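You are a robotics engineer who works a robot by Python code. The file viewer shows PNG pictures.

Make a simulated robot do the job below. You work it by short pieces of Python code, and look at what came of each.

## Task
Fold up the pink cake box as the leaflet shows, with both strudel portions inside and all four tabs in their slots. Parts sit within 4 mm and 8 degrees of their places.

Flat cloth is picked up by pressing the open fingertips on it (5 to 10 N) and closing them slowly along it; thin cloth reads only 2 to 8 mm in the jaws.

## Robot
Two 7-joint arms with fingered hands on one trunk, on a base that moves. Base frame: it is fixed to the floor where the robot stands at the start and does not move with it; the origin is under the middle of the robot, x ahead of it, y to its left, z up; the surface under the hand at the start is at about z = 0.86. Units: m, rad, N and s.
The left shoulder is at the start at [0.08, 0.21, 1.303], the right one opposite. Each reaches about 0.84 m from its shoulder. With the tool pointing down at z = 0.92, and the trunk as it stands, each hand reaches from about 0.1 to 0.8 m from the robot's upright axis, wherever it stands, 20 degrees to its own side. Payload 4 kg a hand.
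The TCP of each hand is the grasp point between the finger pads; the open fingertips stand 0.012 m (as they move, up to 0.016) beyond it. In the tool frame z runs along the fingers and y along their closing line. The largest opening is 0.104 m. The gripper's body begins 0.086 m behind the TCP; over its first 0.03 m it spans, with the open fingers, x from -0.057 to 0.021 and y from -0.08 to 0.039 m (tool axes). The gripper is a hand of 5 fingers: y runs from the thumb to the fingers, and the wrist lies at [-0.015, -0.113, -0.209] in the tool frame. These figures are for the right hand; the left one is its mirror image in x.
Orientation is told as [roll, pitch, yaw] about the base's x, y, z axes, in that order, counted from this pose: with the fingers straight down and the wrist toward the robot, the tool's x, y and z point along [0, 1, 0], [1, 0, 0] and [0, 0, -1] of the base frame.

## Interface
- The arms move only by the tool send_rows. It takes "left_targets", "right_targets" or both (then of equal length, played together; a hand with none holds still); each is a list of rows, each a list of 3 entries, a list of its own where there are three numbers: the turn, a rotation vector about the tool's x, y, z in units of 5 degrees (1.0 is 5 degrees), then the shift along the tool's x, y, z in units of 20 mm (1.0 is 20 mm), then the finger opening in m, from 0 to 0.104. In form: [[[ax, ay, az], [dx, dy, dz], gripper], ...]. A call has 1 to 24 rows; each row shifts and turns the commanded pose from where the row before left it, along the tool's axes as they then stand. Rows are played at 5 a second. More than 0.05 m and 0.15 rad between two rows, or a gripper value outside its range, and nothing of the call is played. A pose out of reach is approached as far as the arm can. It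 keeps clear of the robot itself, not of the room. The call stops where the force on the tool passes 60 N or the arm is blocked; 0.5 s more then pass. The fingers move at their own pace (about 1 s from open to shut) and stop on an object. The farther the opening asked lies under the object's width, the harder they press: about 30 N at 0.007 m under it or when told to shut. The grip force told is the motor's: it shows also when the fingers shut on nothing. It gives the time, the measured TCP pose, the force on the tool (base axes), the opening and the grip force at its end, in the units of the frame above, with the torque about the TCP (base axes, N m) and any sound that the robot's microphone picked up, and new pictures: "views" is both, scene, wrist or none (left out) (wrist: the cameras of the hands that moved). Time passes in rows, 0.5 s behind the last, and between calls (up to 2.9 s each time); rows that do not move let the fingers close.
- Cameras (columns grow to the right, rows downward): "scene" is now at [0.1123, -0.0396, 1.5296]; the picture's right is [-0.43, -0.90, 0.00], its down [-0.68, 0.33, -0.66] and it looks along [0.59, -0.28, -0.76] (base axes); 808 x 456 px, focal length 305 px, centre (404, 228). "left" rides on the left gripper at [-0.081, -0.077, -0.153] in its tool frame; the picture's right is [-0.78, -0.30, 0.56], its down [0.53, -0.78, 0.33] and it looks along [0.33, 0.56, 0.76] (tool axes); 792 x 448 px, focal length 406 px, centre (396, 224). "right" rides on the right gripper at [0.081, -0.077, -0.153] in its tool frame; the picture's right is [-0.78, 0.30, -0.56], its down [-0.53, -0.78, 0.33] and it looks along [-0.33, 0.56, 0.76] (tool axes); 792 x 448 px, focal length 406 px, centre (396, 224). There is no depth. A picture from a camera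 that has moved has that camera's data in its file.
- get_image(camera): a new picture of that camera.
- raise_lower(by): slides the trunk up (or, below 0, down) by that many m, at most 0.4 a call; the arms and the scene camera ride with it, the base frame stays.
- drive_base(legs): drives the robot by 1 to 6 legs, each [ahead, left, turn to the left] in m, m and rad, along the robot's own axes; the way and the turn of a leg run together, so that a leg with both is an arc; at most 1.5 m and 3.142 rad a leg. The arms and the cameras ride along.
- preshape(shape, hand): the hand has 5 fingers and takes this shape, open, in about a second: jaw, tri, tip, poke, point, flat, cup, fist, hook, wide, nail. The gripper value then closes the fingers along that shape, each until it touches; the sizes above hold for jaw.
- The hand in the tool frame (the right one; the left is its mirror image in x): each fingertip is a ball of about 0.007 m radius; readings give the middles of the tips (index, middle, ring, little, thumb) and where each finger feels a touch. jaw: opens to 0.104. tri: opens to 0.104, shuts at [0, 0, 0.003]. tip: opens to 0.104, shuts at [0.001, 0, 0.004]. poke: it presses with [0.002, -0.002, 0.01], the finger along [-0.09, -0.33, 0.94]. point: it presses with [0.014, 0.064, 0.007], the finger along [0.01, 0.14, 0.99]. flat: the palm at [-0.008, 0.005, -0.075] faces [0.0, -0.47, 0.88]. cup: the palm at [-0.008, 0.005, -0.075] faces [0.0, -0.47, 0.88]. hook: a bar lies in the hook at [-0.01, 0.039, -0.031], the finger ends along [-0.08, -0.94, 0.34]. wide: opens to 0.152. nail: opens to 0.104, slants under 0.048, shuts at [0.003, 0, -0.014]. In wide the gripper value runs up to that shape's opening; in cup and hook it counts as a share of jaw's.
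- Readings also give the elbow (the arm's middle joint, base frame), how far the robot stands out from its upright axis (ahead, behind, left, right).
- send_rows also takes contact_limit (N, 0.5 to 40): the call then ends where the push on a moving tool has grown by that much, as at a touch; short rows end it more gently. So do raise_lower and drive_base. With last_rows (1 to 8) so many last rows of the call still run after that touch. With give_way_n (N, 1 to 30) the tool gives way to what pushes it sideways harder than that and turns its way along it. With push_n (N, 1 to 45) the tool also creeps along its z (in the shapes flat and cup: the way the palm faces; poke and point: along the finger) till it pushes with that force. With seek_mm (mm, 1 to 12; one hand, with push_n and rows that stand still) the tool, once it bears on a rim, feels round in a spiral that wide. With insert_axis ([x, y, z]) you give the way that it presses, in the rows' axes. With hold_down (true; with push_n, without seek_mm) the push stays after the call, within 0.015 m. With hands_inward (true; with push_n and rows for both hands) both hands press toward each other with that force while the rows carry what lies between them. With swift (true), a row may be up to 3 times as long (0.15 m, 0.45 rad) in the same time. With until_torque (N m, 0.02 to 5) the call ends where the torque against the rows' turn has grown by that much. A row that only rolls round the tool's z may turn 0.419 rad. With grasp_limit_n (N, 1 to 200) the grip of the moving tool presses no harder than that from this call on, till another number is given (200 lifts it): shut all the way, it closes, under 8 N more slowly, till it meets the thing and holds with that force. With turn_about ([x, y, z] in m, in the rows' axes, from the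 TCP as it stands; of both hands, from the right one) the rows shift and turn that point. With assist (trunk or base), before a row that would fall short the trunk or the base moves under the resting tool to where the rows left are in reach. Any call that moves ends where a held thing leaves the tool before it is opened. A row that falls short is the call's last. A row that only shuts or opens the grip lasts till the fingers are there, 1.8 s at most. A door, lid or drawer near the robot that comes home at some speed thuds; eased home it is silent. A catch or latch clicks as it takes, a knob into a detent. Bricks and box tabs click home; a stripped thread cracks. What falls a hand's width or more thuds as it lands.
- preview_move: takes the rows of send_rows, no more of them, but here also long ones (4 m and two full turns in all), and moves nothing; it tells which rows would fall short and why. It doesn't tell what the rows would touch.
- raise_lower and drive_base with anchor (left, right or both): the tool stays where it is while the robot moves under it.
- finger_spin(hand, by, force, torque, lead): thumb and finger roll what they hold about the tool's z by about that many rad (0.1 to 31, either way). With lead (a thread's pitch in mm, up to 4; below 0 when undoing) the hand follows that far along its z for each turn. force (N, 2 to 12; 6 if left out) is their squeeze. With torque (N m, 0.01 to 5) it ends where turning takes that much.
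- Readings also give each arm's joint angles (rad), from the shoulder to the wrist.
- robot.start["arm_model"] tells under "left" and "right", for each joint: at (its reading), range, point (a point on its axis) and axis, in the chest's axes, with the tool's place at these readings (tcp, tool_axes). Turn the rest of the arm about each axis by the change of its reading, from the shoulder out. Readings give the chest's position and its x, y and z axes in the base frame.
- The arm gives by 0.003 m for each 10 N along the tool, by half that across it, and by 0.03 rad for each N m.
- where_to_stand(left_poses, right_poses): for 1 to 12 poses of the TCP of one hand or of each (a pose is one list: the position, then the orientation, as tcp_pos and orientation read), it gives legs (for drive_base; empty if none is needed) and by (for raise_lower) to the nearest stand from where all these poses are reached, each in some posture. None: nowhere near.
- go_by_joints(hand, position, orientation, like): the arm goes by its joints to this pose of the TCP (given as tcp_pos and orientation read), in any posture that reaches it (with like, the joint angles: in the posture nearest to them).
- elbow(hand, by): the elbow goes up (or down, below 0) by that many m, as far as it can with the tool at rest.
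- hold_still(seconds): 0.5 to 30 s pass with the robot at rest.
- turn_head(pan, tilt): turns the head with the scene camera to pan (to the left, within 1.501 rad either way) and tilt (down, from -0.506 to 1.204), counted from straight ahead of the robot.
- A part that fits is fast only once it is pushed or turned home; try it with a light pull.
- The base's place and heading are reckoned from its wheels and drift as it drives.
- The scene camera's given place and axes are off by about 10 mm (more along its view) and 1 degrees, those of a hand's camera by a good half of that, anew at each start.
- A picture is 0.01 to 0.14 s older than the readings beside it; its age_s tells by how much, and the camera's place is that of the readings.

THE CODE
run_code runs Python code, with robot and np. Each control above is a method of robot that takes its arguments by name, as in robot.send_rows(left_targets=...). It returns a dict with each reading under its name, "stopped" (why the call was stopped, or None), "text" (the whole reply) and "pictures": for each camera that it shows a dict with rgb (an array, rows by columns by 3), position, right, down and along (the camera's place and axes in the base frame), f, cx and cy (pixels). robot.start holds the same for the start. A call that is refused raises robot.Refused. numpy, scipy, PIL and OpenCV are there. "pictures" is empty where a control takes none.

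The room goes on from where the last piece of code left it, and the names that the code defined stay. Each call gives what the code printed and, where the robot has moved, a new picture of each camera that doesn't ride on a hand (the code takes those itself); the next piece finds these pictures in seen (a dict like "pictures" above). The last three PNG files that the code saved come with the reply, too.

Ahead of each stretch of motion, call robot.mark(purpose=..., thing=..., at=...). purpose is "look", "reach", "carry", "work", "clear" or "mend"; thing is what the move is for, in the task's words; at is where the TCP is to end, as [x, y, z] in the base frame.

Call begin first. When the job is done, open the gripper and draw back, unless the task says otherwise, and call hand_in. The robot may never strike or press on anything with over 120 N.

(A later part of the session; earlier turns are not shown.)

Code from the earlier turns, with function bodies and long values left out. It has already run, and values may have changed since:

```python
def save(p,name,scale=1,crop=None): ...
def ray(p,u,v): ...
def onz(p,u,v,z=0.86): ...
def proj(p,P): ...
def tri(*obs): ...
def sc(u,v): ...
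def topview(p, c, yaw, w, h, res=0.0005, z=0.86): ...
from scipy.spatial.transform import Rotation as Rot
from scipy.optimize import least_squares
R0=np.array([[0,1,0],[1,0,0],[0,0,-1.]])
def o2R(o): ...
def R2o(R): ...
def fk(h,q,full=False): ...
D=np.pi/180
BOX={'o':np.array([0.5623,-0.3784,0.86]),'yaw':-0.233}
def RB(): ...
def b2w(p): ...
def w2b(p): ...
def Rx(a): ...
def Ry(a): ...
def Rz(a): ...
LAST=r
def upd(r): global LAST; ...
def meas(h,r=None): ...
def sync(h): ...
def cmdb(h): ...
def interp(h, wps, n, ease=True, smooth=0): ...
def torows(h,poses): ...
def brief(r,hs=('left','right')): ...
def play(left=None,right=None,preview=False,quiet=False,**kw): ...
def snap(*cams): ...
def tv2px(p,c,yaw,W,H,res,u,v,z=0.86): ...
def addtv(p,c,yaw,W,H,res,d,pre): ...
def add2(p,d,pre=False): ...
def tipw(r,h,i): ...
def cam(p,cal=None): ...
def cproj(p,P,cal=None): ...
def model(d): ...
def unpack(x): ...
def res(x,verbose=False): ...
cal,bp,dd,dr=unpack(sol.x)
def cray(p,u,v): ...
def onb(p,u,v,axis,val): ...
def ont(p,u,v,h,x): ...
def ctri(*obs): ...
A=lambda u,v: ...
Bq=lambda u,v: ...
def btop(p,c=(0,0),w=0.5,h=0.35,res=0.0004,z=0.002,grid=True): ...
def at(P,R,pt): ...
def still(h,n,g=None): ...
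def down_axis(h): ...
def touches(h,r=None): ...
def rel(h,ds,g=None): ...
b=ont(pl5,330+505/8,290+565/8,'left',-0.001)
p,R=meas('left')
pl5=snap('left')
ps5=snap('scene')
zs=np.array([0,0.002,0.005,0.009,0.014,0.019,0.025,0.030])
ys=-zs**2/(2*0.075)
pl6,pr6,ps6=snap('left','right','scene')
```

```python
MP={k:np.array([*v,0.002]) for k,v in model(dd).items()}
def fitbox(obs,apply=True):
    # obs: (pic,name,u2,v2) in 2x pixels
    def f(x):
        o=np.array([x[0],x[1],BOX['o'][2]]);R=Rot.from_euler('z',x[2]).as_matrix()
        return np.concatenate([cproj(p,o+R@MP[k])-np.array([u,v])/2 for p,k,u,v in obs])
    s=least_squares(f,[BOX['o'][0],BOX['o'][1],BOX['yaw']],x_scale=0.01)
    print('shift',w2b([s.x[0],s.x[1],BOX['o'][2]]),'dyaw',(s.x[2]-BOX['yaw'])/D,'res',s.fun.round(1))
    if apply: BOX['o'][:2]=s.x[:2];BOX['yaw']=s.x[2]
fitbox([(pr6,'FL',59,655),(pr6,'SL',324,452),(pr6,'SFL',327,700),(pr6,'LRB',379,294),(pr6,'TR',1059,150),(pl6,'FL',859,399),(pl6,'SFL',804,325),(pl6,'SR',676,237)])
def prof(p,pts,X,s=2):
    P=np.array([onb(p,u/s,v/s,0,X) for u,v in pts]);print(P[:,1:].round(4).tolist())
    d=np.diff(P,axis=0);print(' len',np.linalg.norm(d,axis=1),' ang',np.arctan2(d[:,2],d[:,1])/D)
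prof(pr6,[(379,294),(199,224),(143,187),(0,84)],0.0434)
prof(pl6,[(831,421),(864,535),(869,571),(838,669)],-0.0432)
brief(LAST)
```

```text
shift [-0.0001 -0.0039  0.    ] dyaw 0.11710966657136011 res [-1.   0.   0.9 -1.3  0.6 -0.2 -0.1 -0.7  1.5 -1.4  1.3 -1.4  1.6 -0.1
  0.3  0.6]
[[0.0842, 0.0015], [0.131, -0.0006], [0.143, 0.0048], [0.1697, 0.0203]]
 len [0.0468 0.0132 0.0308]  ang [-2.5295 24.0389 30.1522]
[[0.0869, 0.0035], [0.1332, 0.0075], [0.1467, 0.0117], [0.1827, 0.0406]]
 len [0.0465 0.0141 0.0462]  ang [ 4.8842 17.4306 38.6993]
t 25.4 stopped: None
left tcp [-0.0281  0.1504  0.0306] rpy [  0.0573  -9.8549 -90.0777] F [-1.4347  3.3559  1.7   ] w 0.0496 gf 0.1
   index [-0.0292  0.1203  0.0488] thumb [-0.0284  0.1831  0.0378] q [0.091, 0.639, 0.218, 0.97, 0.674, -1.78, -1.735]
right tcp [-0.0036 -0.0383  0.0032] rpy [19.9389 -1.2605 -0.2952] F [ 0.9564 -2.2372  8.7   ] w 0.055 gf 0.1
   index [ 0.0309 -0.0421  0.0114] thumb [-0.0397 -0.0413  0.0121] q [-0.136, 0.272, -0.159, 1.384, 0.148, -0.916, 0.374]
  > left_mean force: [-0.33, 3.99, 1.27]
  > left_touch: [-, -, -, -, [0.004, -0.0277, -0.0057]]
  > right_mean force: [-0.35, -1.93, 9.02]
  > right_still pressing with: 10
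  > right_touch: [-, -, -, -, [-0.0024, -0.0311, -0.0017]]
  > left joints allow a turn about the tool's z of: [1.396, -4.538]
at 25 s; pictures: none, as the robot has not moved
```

```python
def chain(t1,t2,t3,s=0.0445,side=1):
    a=np.cumsum([t1,t2,t3])*D;L=[0.0445,0.0147,s]
    P=[np.array([0.084,0.001])]
    for l,x in zip(L,a): P.append(P[-1]+l*np.array([np.cos(x),np.sin(x)]))
    P=np.array(P);P[:,0]*=side;return P
T=[chain(t1,a,a)[-1] for t1,a in zip(np.linspace(0.5,2,7),np.linspace(18,37,7))]
print(np.array(T))
dT=np.diff(T,axis=0)
robot.mark(purpose="work",thing="left side flap",at=b2w(meas('left')[0]+np.r_[0,T[-1]-T[0]]).tolist())
r=play(left=rel('left',[[0,*d] for d in dT]+[[0,0,0]]*3))
print(touches('left'))
pl6,pr6,ps6=snap('left','right','scene');save(pl6,'l.png',2);save(pr6,'r.png',2);save(ps6,'s.png',10,(300,195,400,265))
```

```text
[[0.1782 0.0325]
 [0.1746 0.0375]
 [0.1706 0.042 ]
 [0.1661 0.046 ]
 [0.1612 0.0496]
 [0.1561 0.0526]
 [0.1507 0.055 ]]
t 27.5 stopped: None
left tcp [-0.0297  0.1218  0.0539] rpy [ -0.0573  -9.9695 -90.1923] F [0.5644 1.0637 1.2   ] w 0.05 gf 0.0
   index [-0.0308  0.0917  0.0722] thumb [-0.0299  0.1545  0.061 ] q [0.024, 0.632, 0.215, 1.058, 0.696, -1.796, -1.635]
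right tcp [-0.0034 -0.0379  0.0028] rpy [19.9389 -1.3178 -0.4098] F [-0.2467 -0.6776 10.2   ] w 0.0547 gf 0.0
   index [ 0.0311 -0.0418  0.011 ] thumb [-0.0391 -0.041   0.0123] q [-0.136, 0.272, -0.159, 1.382, 0.147, -0.913, 0.377]
  > left_mean force: [0.72, 1.2, 1.16]
  > left_touch: [-, -, -, -, [-0.0002, -0.0281, -0.0072]]
  > right_mean force: [0.1, -0.88, 8.74]
  > right_still pressing with: 10
  > right_touch: [-, -, -, -, [-0.0032, -0.0321, -0.0017]]
  > left joints allow a turn about the tool's z of: [1.571, -4.538]
([None, None, None, None, [-0.0002, -0.0281, -0.0072]], [None, None, None, None, array([-0.0298,  0.1507,  0.0561])])
at 28 s; pictures: scene, l.png, r.png, s.png
```

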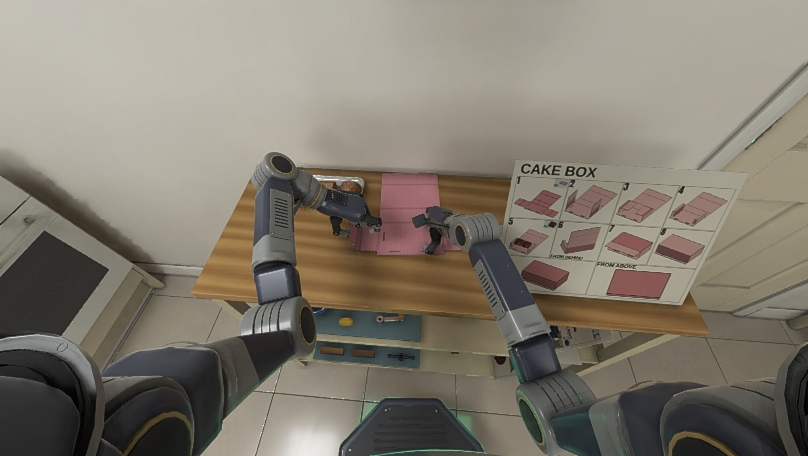

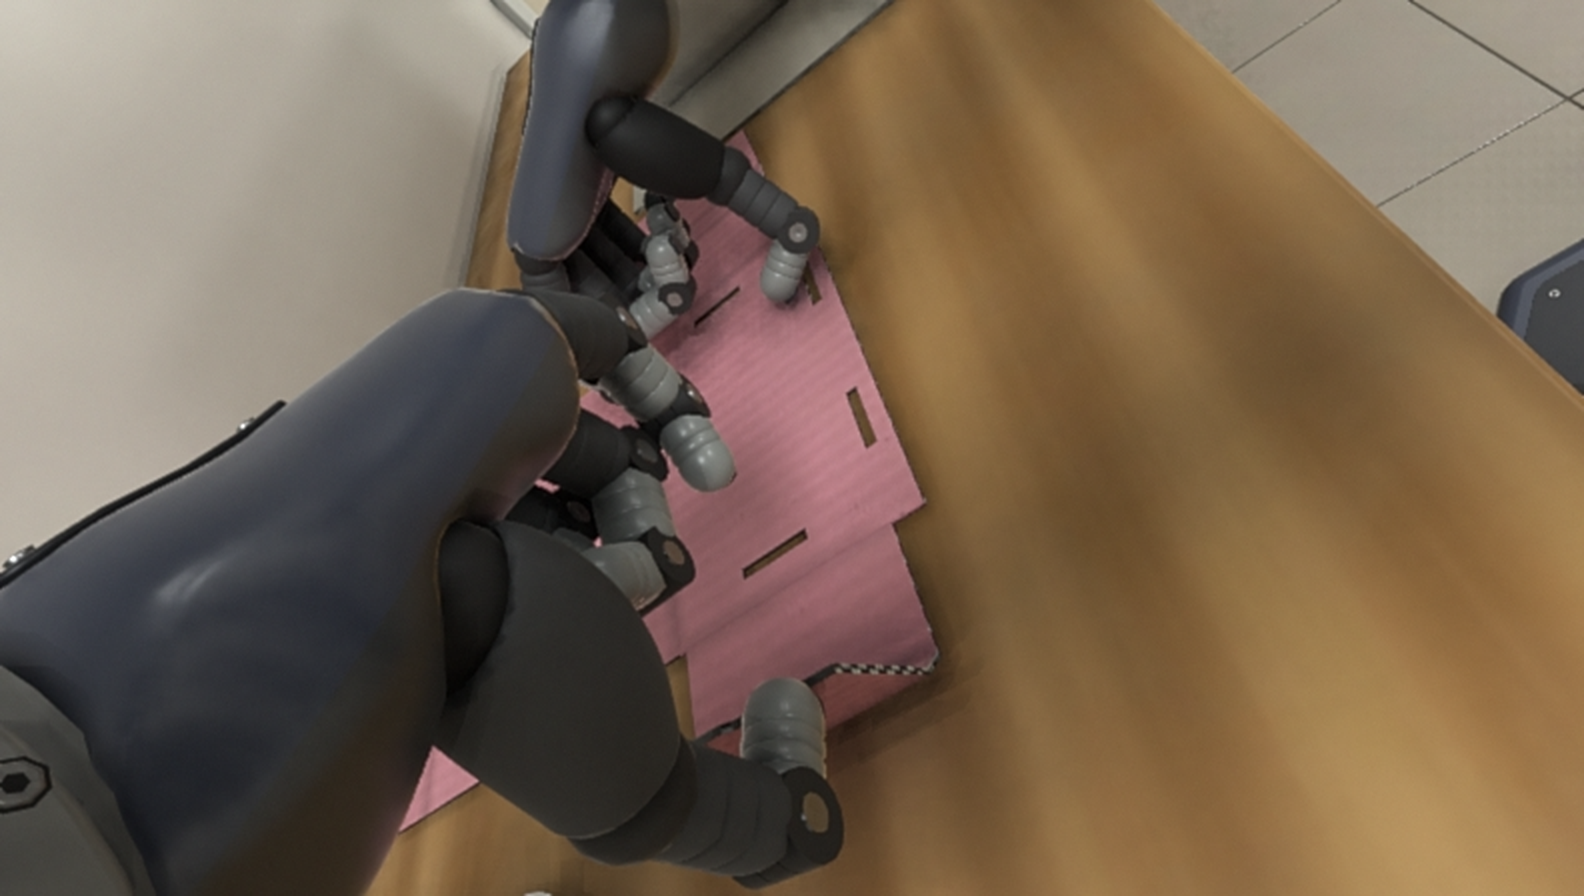

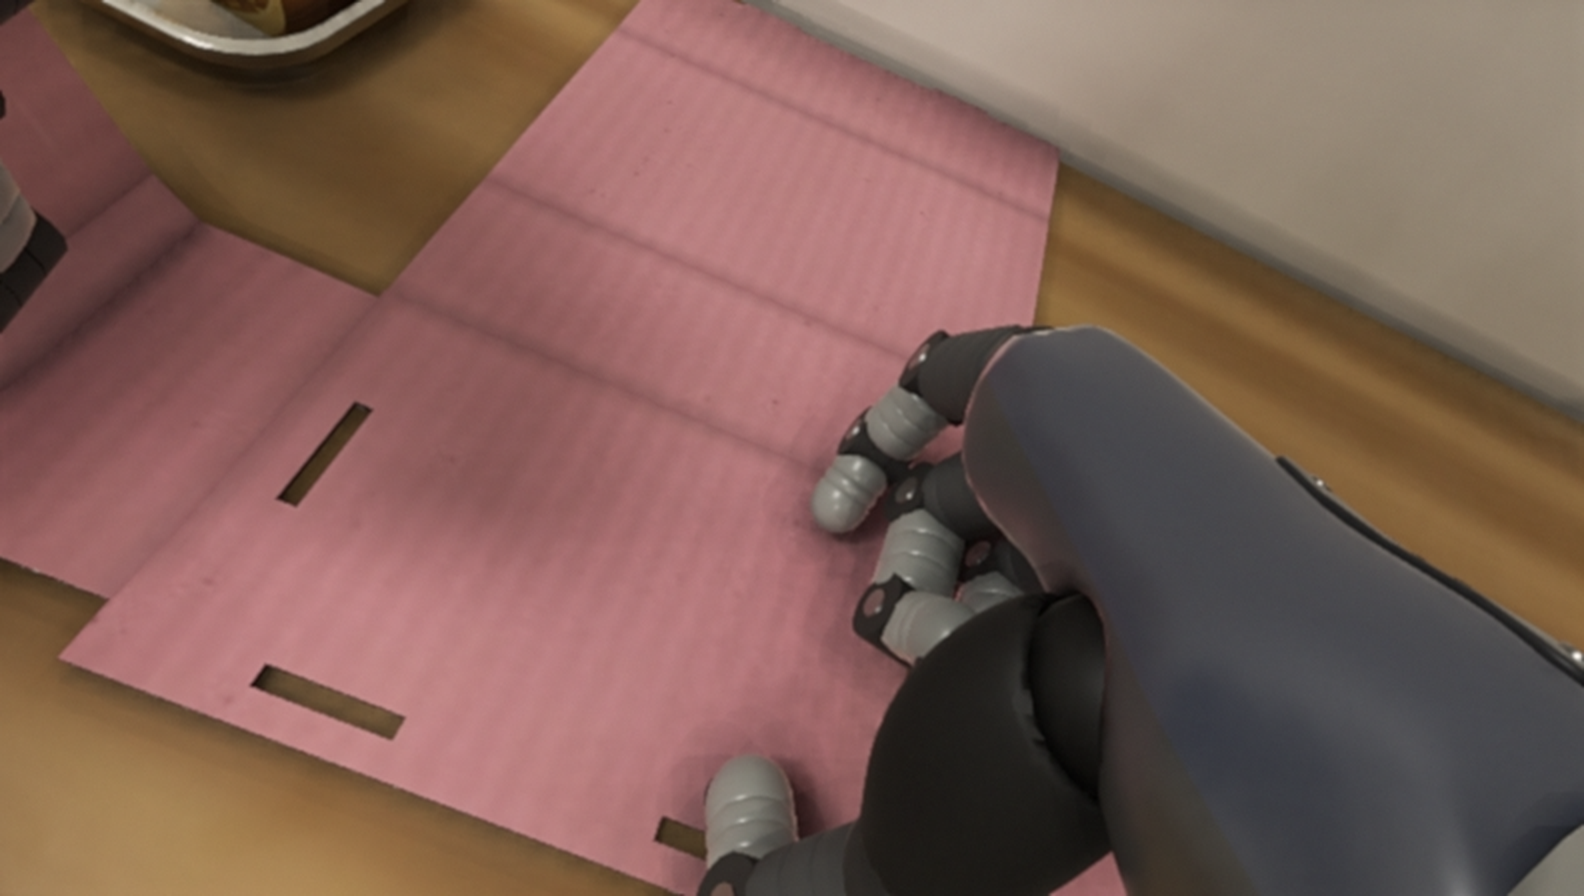

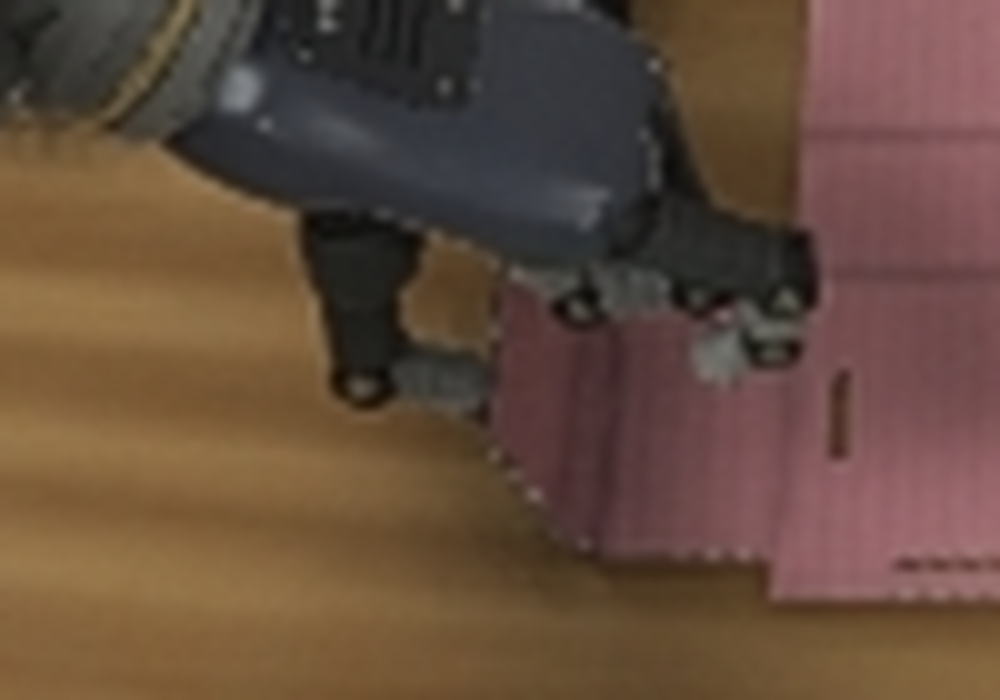

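```python
prof(pr6,[(379,295),(199,223),(153,173),(34,0)],0.0434)
prof(pl6,[(892,524),(934,646),(931,672),(833,668)],-0.0432)
save(pl6,'l.png',8,(330,290,490,420))
```

```text
[[0.0843, 0.0012], [0.1308, 0.0], [0.1378, 0.0118], [0.1473, 0.0493]]
 len [0.0465 0.0138 0.0387]  ang [-1.4202 59.0047 75.878 ]
[[0.0887, 0.0074], [0.1305, 0.0101], [0.1404, 0.0182], [0.1539, 0.0653]]
 len [0.0419 0.0128 0.049 ]  ang [ 3.7488 39.2633 73.9469]
at 28 s; pictures: l.png
```

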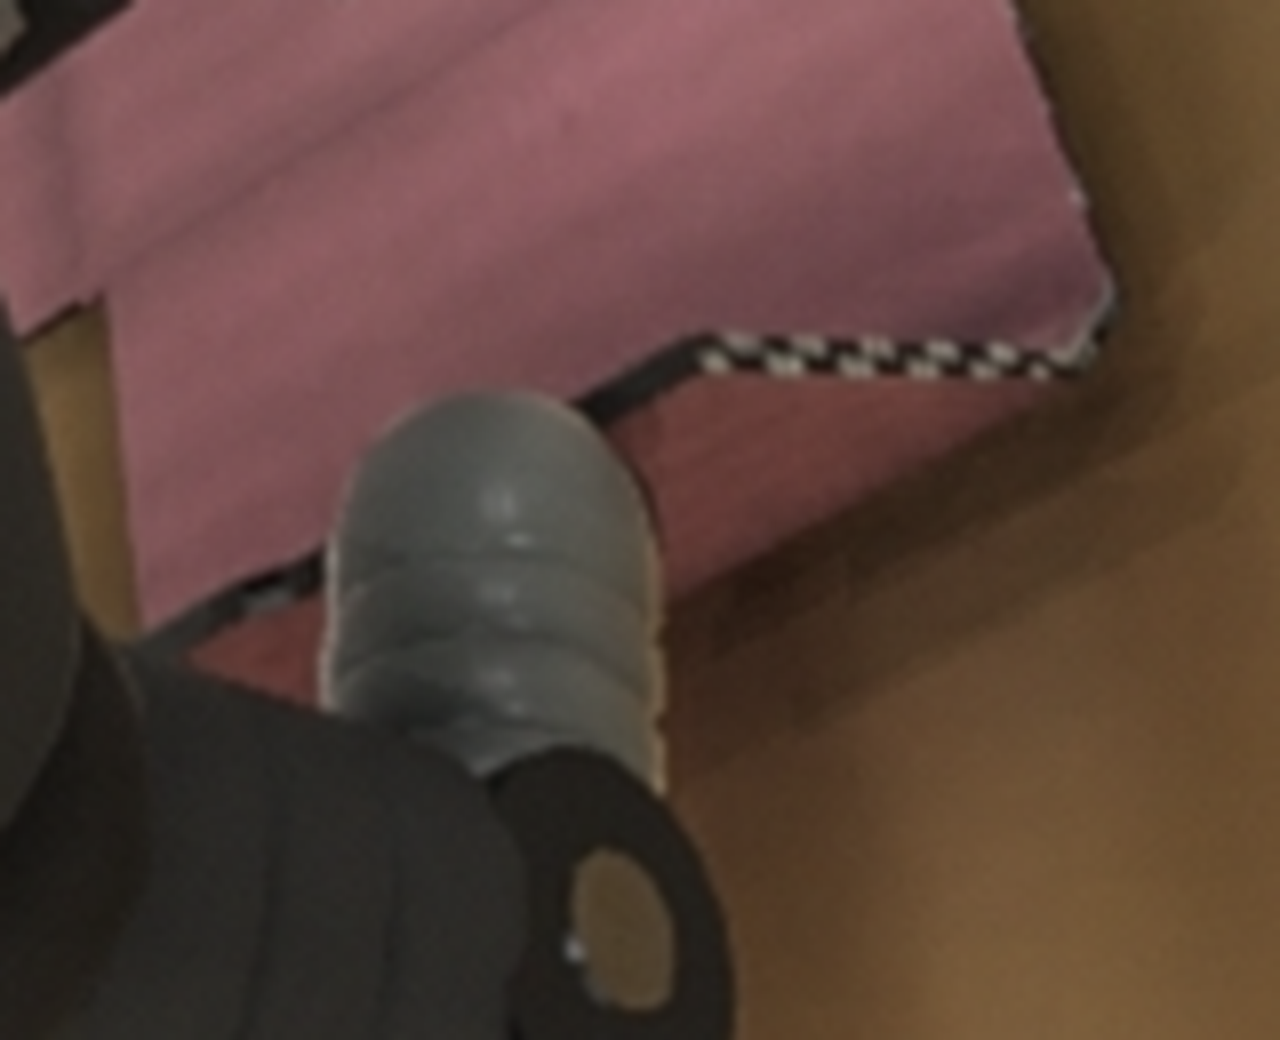

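```python
S=np.array([(0,59,17),(0,55,26),(0,51,36),(0,49,47),(0,48,58),(0,48,66)],float)
T=np.array([chain(*s)[-1] for s in S]);print(T)
dT=np.diff(T,axis=0)
robot.mark(purpose="work",thing="left side flap",at=b2w(meas('left')[0]+np.r_[0,T[-1]-T[0]]).tolist())
r=play(left=rel('left',[[0,*d] for d in dT]+[[0,0,0]]*2))
print(touches('left'))
pl6,pr6,ps6=snap('left','right','scene');save(pl6,'l.png',2);save(pr6,'r.png',2);save(ps6,'s.png',10,(310,195,410,265))
```

```text
[[0.1468 0.0568]
 [0.1439 0.057 ]
 [0.1401 0.0569]
 [0.1335 0.0564]
 [0.1261 0.0547]
 [0.1202 0.0526]]
t 29.3 stopped: None
left tcp [-0.0298  0.0956  0.0485] rpy [ -0.0573  -9.9695 -90.1923] F [ 0.2729  0.9927 -0.3   ] w 0.0497 gf 0.1
   index [-0.0309  0.0655  0.0668] thumb [-0.0304  0.1316  0.056 ] q [-0.03, 0.616, 0.208, 1.066, 0.705, -1.749, -1.599]
right tcp [-0.0026 -0.038   0.0022] rpy [19.9389 -1.3178 -0.4098] F [-0.1707 -0.1445  9.3   ] w 0.0545 gf 0.1
   index [ 0.0313 -0.0412  0.0103] thumb [-0.0384 -0.0411  0.0117] q [-0.138, 0.271, -0.159, 1.382, 0.147, -0.913, 0.379]
  > left_mean force: [0.15, 1.16, 0.5]
  > left_touch: [-, -, -, -, [0.0019, -0.0293, -0.0068]]
  > right_mean force: [-0.37, -0.57, 9.28]
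  > right_still pressing with: 10
  > right_touch: [-, -, -, -, [-0.0029, -0.0313, -0.0023]]
  > left joints allow a turn about the tool's z of: [1.571, -4.538]
([None, None, None, None, [0.0019, -0.0293, -0.0068]], [None, None, None, None, array([-0.0278,  0.1257,  0.0501])])
at 29 s; pictures: scene, l.png, r.png, s.png
```

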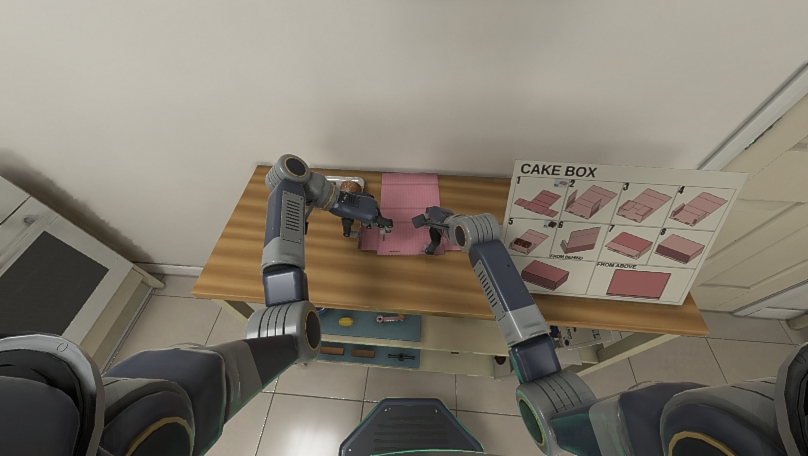

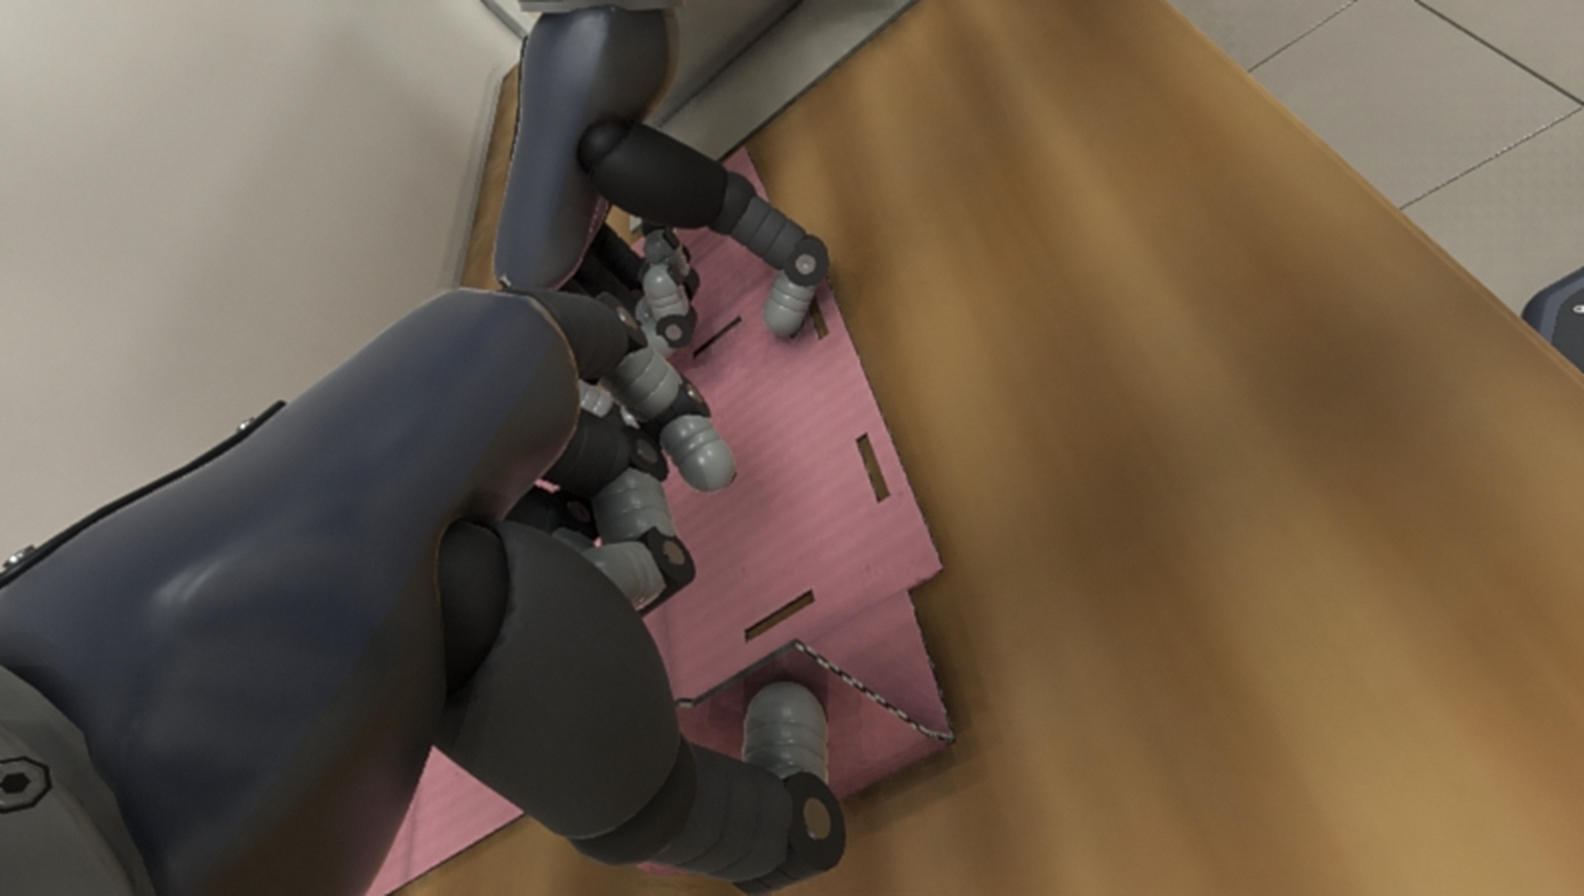

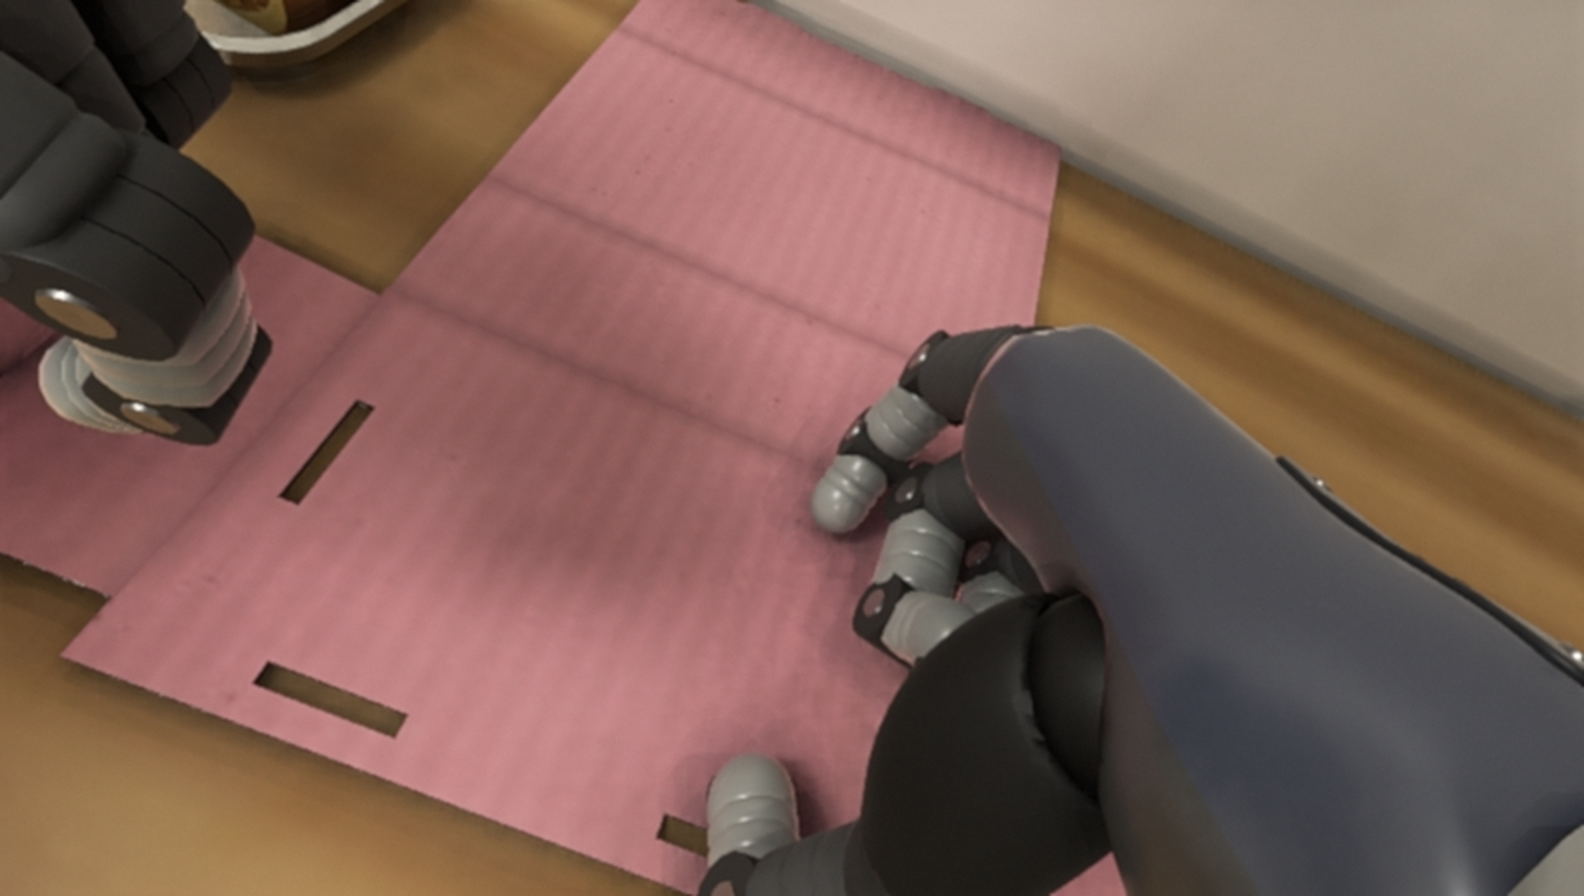

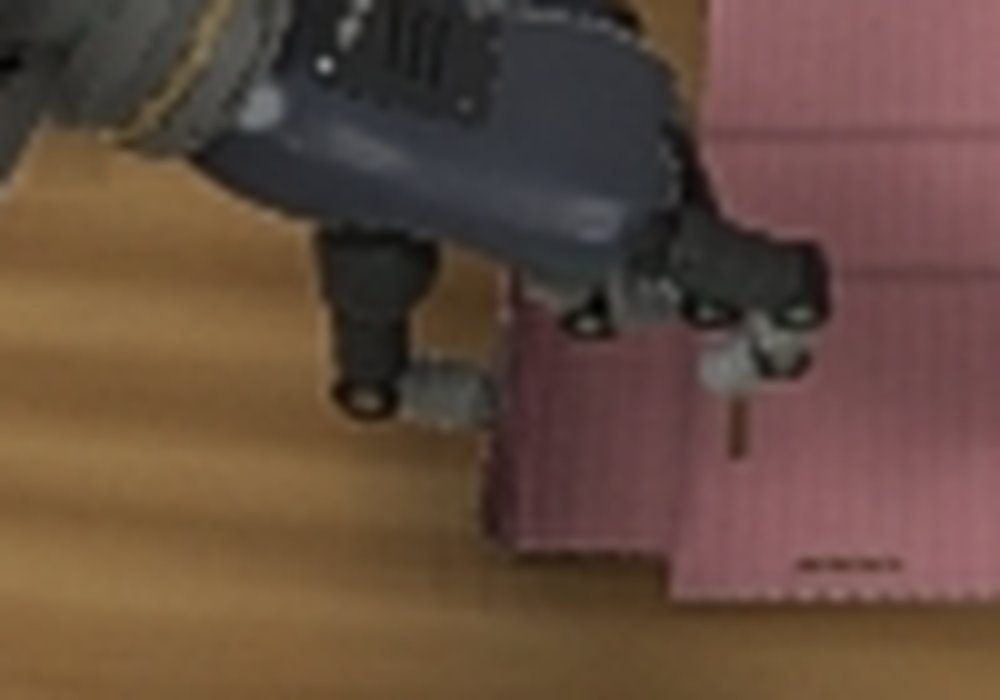

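```python
save(pl6,'l.png',8,(330,270,490,420))
def flap_pts(ang,side=1,off=0.0):
    P=chain(*ang,side=side);out={}
    for i,(n,x) in enumerate(zip(('c1','c2','c3','e'),(0.0432,0.0432,0.043,0.0407))):
        out[n+'f']=np.array([-x,*P[i]]);out[n+'b']=np.array([x,*P[i]])
    return out
def fitflap(obs,side=1,a0=(10,60,30),s=2):
    # obs: {pic: [(name,u,v)]}; per-picture small pose correction
    n=len(obs)
    def f(x):
        F=flap_pts(x[:3],side);out=[]
        for j,(p,L) in enumerate(obs):
            c=x[3+6*j:9+6*j];Rr=Rot.from_rotvec(c[:3]).as_matrix()
            for k,u,v in L:
                P=F[k] if k in F else MP[k]
                out+=list((cproj(p,b2w(Rr@P+c[3:]))-np.array([u,v])/s)/0.7)
            out+=list(c[:3]/0.005)+list(c[3:]/0.002)
        return np.array(out)
    so=least_squares(f,np.r_[a0,np.zeros(6*n)],x_scale=np.r_[[1]*3,[0.001]*6*n])
    sd=np.sqrt(np.diag(np.linalg.pinv(so.jac.T@so.jac)))
    print('angles',so.x[:3].round(1),'+-',sd[:3].round(1),'cost',round(so.cost,1),'shifts',[so.x[6+6*j:9+6*j].round(4) for j in range(n)]);print(chain(*so.x[:3],side=side).round(4).tolist())
    return so.x[:3]
fitflap([(pl6,[('FL',942,569),('LRF',907,590),('SL',779,615),('SFL',873,468),('SR',717,337),('c2f',952,738),('ef',797,644)]),(ps6,[('FL',2*(310+66.8),2*(195+60)),('SL',2*(310+73.8),2*(195+41.5)),('c2f',2*(310+51.3),2*(195+55))])])
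```

```text
angles [ 6.7 60.7 39.5] +- [1.  6.8 8.5] cost 6.1 shifts [array([-0.    , -0.0001, -0.    ]), array([-0.0001, -0.0009, -0.0004])]
[[0.084, 0.001], [0.1282, 0.0062], [0.1338, 0.0198], [0.1209, 0.0624]]
at 29 s; pictures: l.png
```

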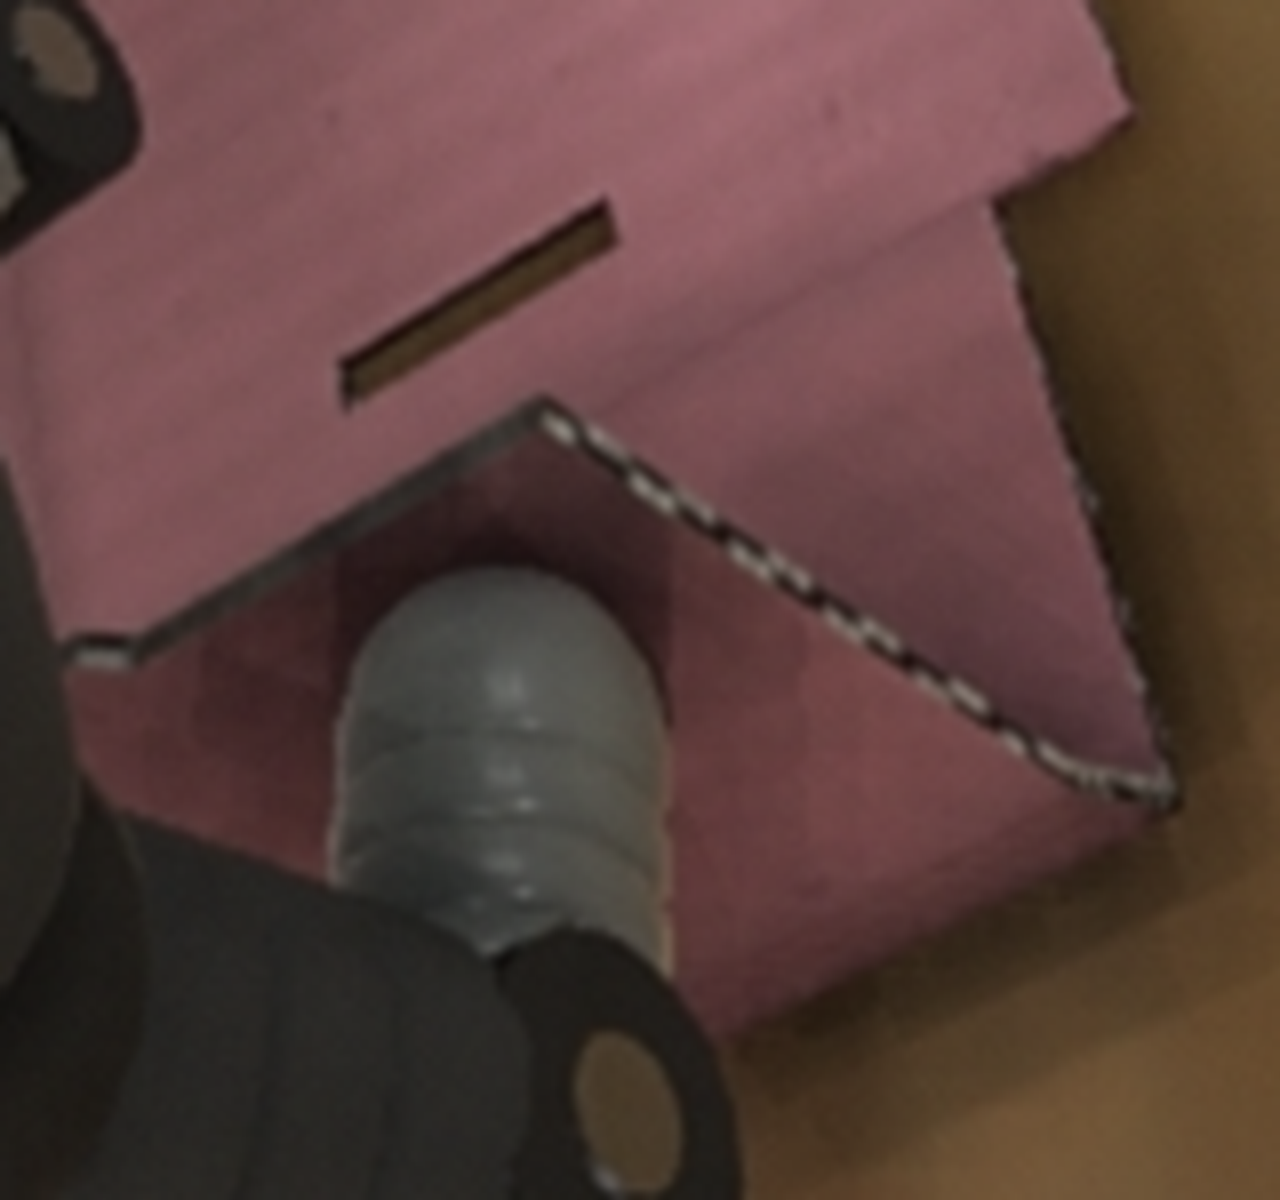

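```python
Z=lambda u,v,o=(330,270),k=8:(2*(o[0]+u/k),2*(o[1]+v/k))
a=fitflap([(pl6,[('FL',*Z(1128,108)),('LRF',*Z(988,203)),('SL',*Z(480,302)),('SFL',873,468),('SR',717,337),('c2f',*Z(1170,790)),('c3f',*Z(1070,775)),('ef',*Z(547,412))]),(ps6,[('FL',2*(310+66.8),2*(195+60)),('SL',2*(310+73.8),2*(195+41.5))])])
```

```text
angles [ 6.  73.1 23.6] +- [0.8 2.1 2. ] cost 5.8 shifts [array([ 0.0003, -0.0008, -0.0007]), array([-0.0003,  0.0001, -0.0001])]
[[0.084, 0.001], [0.1283, 0.0056], [0.131, 0.0201], [0.1213, 0.0635]]
at 29 s; pictures: none, as the robot has not moved
```

```python
def TL(t,yaw=-90): return Rx(t)@Rz(yaw)@R0
def thumb_nail(w): return np.array([0,np.interp(w,[0,0.04,0.05,0.055,0.104],[-0.007,-0.0282,-0.0333,-0.0352,-0.059]),np.interp(w,[0,0.04,0.05,0.055,0.104],[-0.014,-0.0158,-0.0123,-0.0101,0.0017])])
p0,R_=cmdb('left');th0=p0+R_@thumb_nail(0.05);print(th0)
c=chain(6,73,24,s=0.0395)[-1];ph=103*D
th1=np.array([th0[0],c[0]+0.008*np.sin(ph),c[1]-0.008*np.cos(ph)]);print(th1)
CL=[]
for k in range(1,7):
    u=k/6;w=0.05*(1-u);R=TL(-10+21*u)
    CL.append((at(th0+(th1-th0)*min(1,u*1.5),R,thumb_nail(w+0.002)),R,w))
CL+= [CL[-1]]*2
BEND=[]
for u in np.arange(1,9)/8:
    s=np.array([6,73,24])*(1-u)+np.array([2,57,86])*u
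    R=TL(11+(47-11)*u);c=chain(*s,s=0.0395)[-1]
    BEND.append((at([th0[0],*c],R,[0,0,-0.014]),R,0.0))
print([x[0] for x in CL[-1:]+BEND])
play(CL+BEND,preview=True)
```

```text
[-0.0277  0.134   0.0556]
[-0.0277  0.13    0.0604]
[array([-0.0277,  0.1247,  0.045 ]), array([-0.0277,  0.1231,  0.0436]), array([-0.0277,  0.1214,  0.0421]), array([-0.0277,  0.1198,  0.0403]), array([-0.0277,  0.1184,  0.0383]), array([-0.0277,  0.117 ,  0.0361]), array([-0.0277,  0.1158,  0.0337]), array([-0.0277,  0.1148,  0.0311]), array([-0.0277,  0.1139,  0.0283])]
every row is in reach
left fingertips at the last pose, as now bent (base frame): [[0.544, -0.298, 0.873], [0.554, -0.301, 0.922], [0.568, -0.309, 0.931], [0.578, -0.315, 0.935], [0.555, -0.254, 0.921]]
at 29 s; pictures: scene
```

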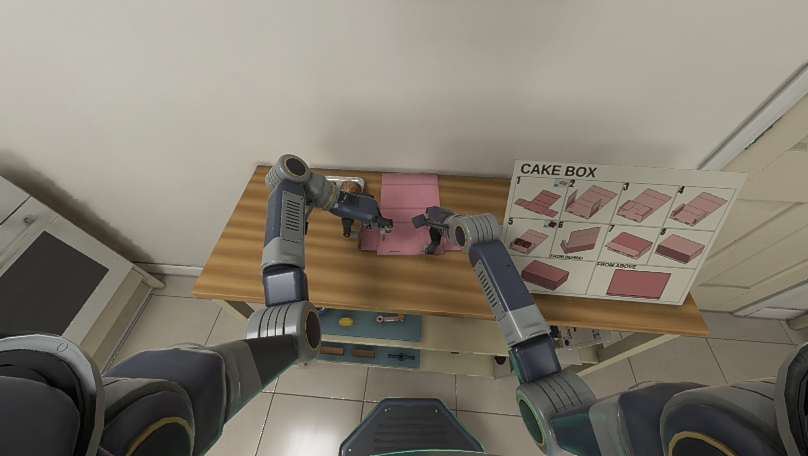

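```python
sync('left')
p0,R_=cmdb('left');th0=p0+R_@thumb_nail(0.05);print(th0)
th1=np.array([th0[0]+0.001,0.130,0.0604])
CL=[]
for k in range(1,7):
    u=k/6;w=0.05*(1-u);R=TL(-10+21*u)
    CL.append((at(th0+(th1-th0)*min(1,u*1.5),R,thumb_nail(w+0.002)),R,w))
CL+= [CL[-1]]*1
robot.mark(purpose="work",thing="left side flap",at=b2w(CL[-1][0]).tolist())
r=play(left=CL,grasp_limit_n=10)
print(touches('left'),r['left_fingertips'])
pl6,pr6,ps6=snap('left','right','scene');save(pl6,'l.png',2);save(pr6,'r.png',2);save(ps6,'s.png',10,(310,195,410,265))
```

```text
[-0.0297  0.1306  0.0548]
t 31.9 stopped: None
left tcp [-0.0271  0.1243  0.0435] rpy [  0.1146  10.5997 -89.6194] F [0.0051 0.8246 0.1   ] w 0.0083 gf 9.9
   index [-0.0322  0.1146  0.059 ] thumb [-0.0299  0.129   0.0633] q [-0.051, 0.635, 0.061, 1.147, 0.431, -1.752, -1.471]
right tcp [-0.003  -0.0377  0.002 ] rpy [19.9389 -1.3178 -0.4098] F [-1.7303 -1.3476  9.5   ] w 0.0544 gf 0.0
   index [ 0.0306 -0.0409  0.0111] thumb [-0.0374 -0.0414  0.012 ] q [-0.138, 0.271, -0.161, 1.382, 0.145, -0.911, 0.38]
  > left_touch: [[-0.0036, 0.0015, -0.0176], -, -, -, [-0.0032, -0.0009, -0.0177]]
  > right_still pressing with: 10
  > right_touch: [[-0.005, 0.0313, -0.0002], -, -, -, [-0.0038, -0.0307, -0.0022]]
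  > left joints allow a turn about the tool's z of: [1.571, -4.189]
([[-0.0036, 0.0015, -0.0176], None, None, None, [-0.0032, -0.0009, -0.0177]], [array([-0.0307,  0.1195,  0.0605]), None, None, None, array([-0.0304,  0.1219,  0.0611])]) [[-0.0051, 0.0066, -0.017], [0.0085, -0.0017, -0.0588], [0.0253, -0.0038, -0.0646], [0.0364, -0.006, -0.0711], [-0.0027, -0.0083, -0.0186]]
at 32 s; pictures: scene, l.png, r.png, s.png
```

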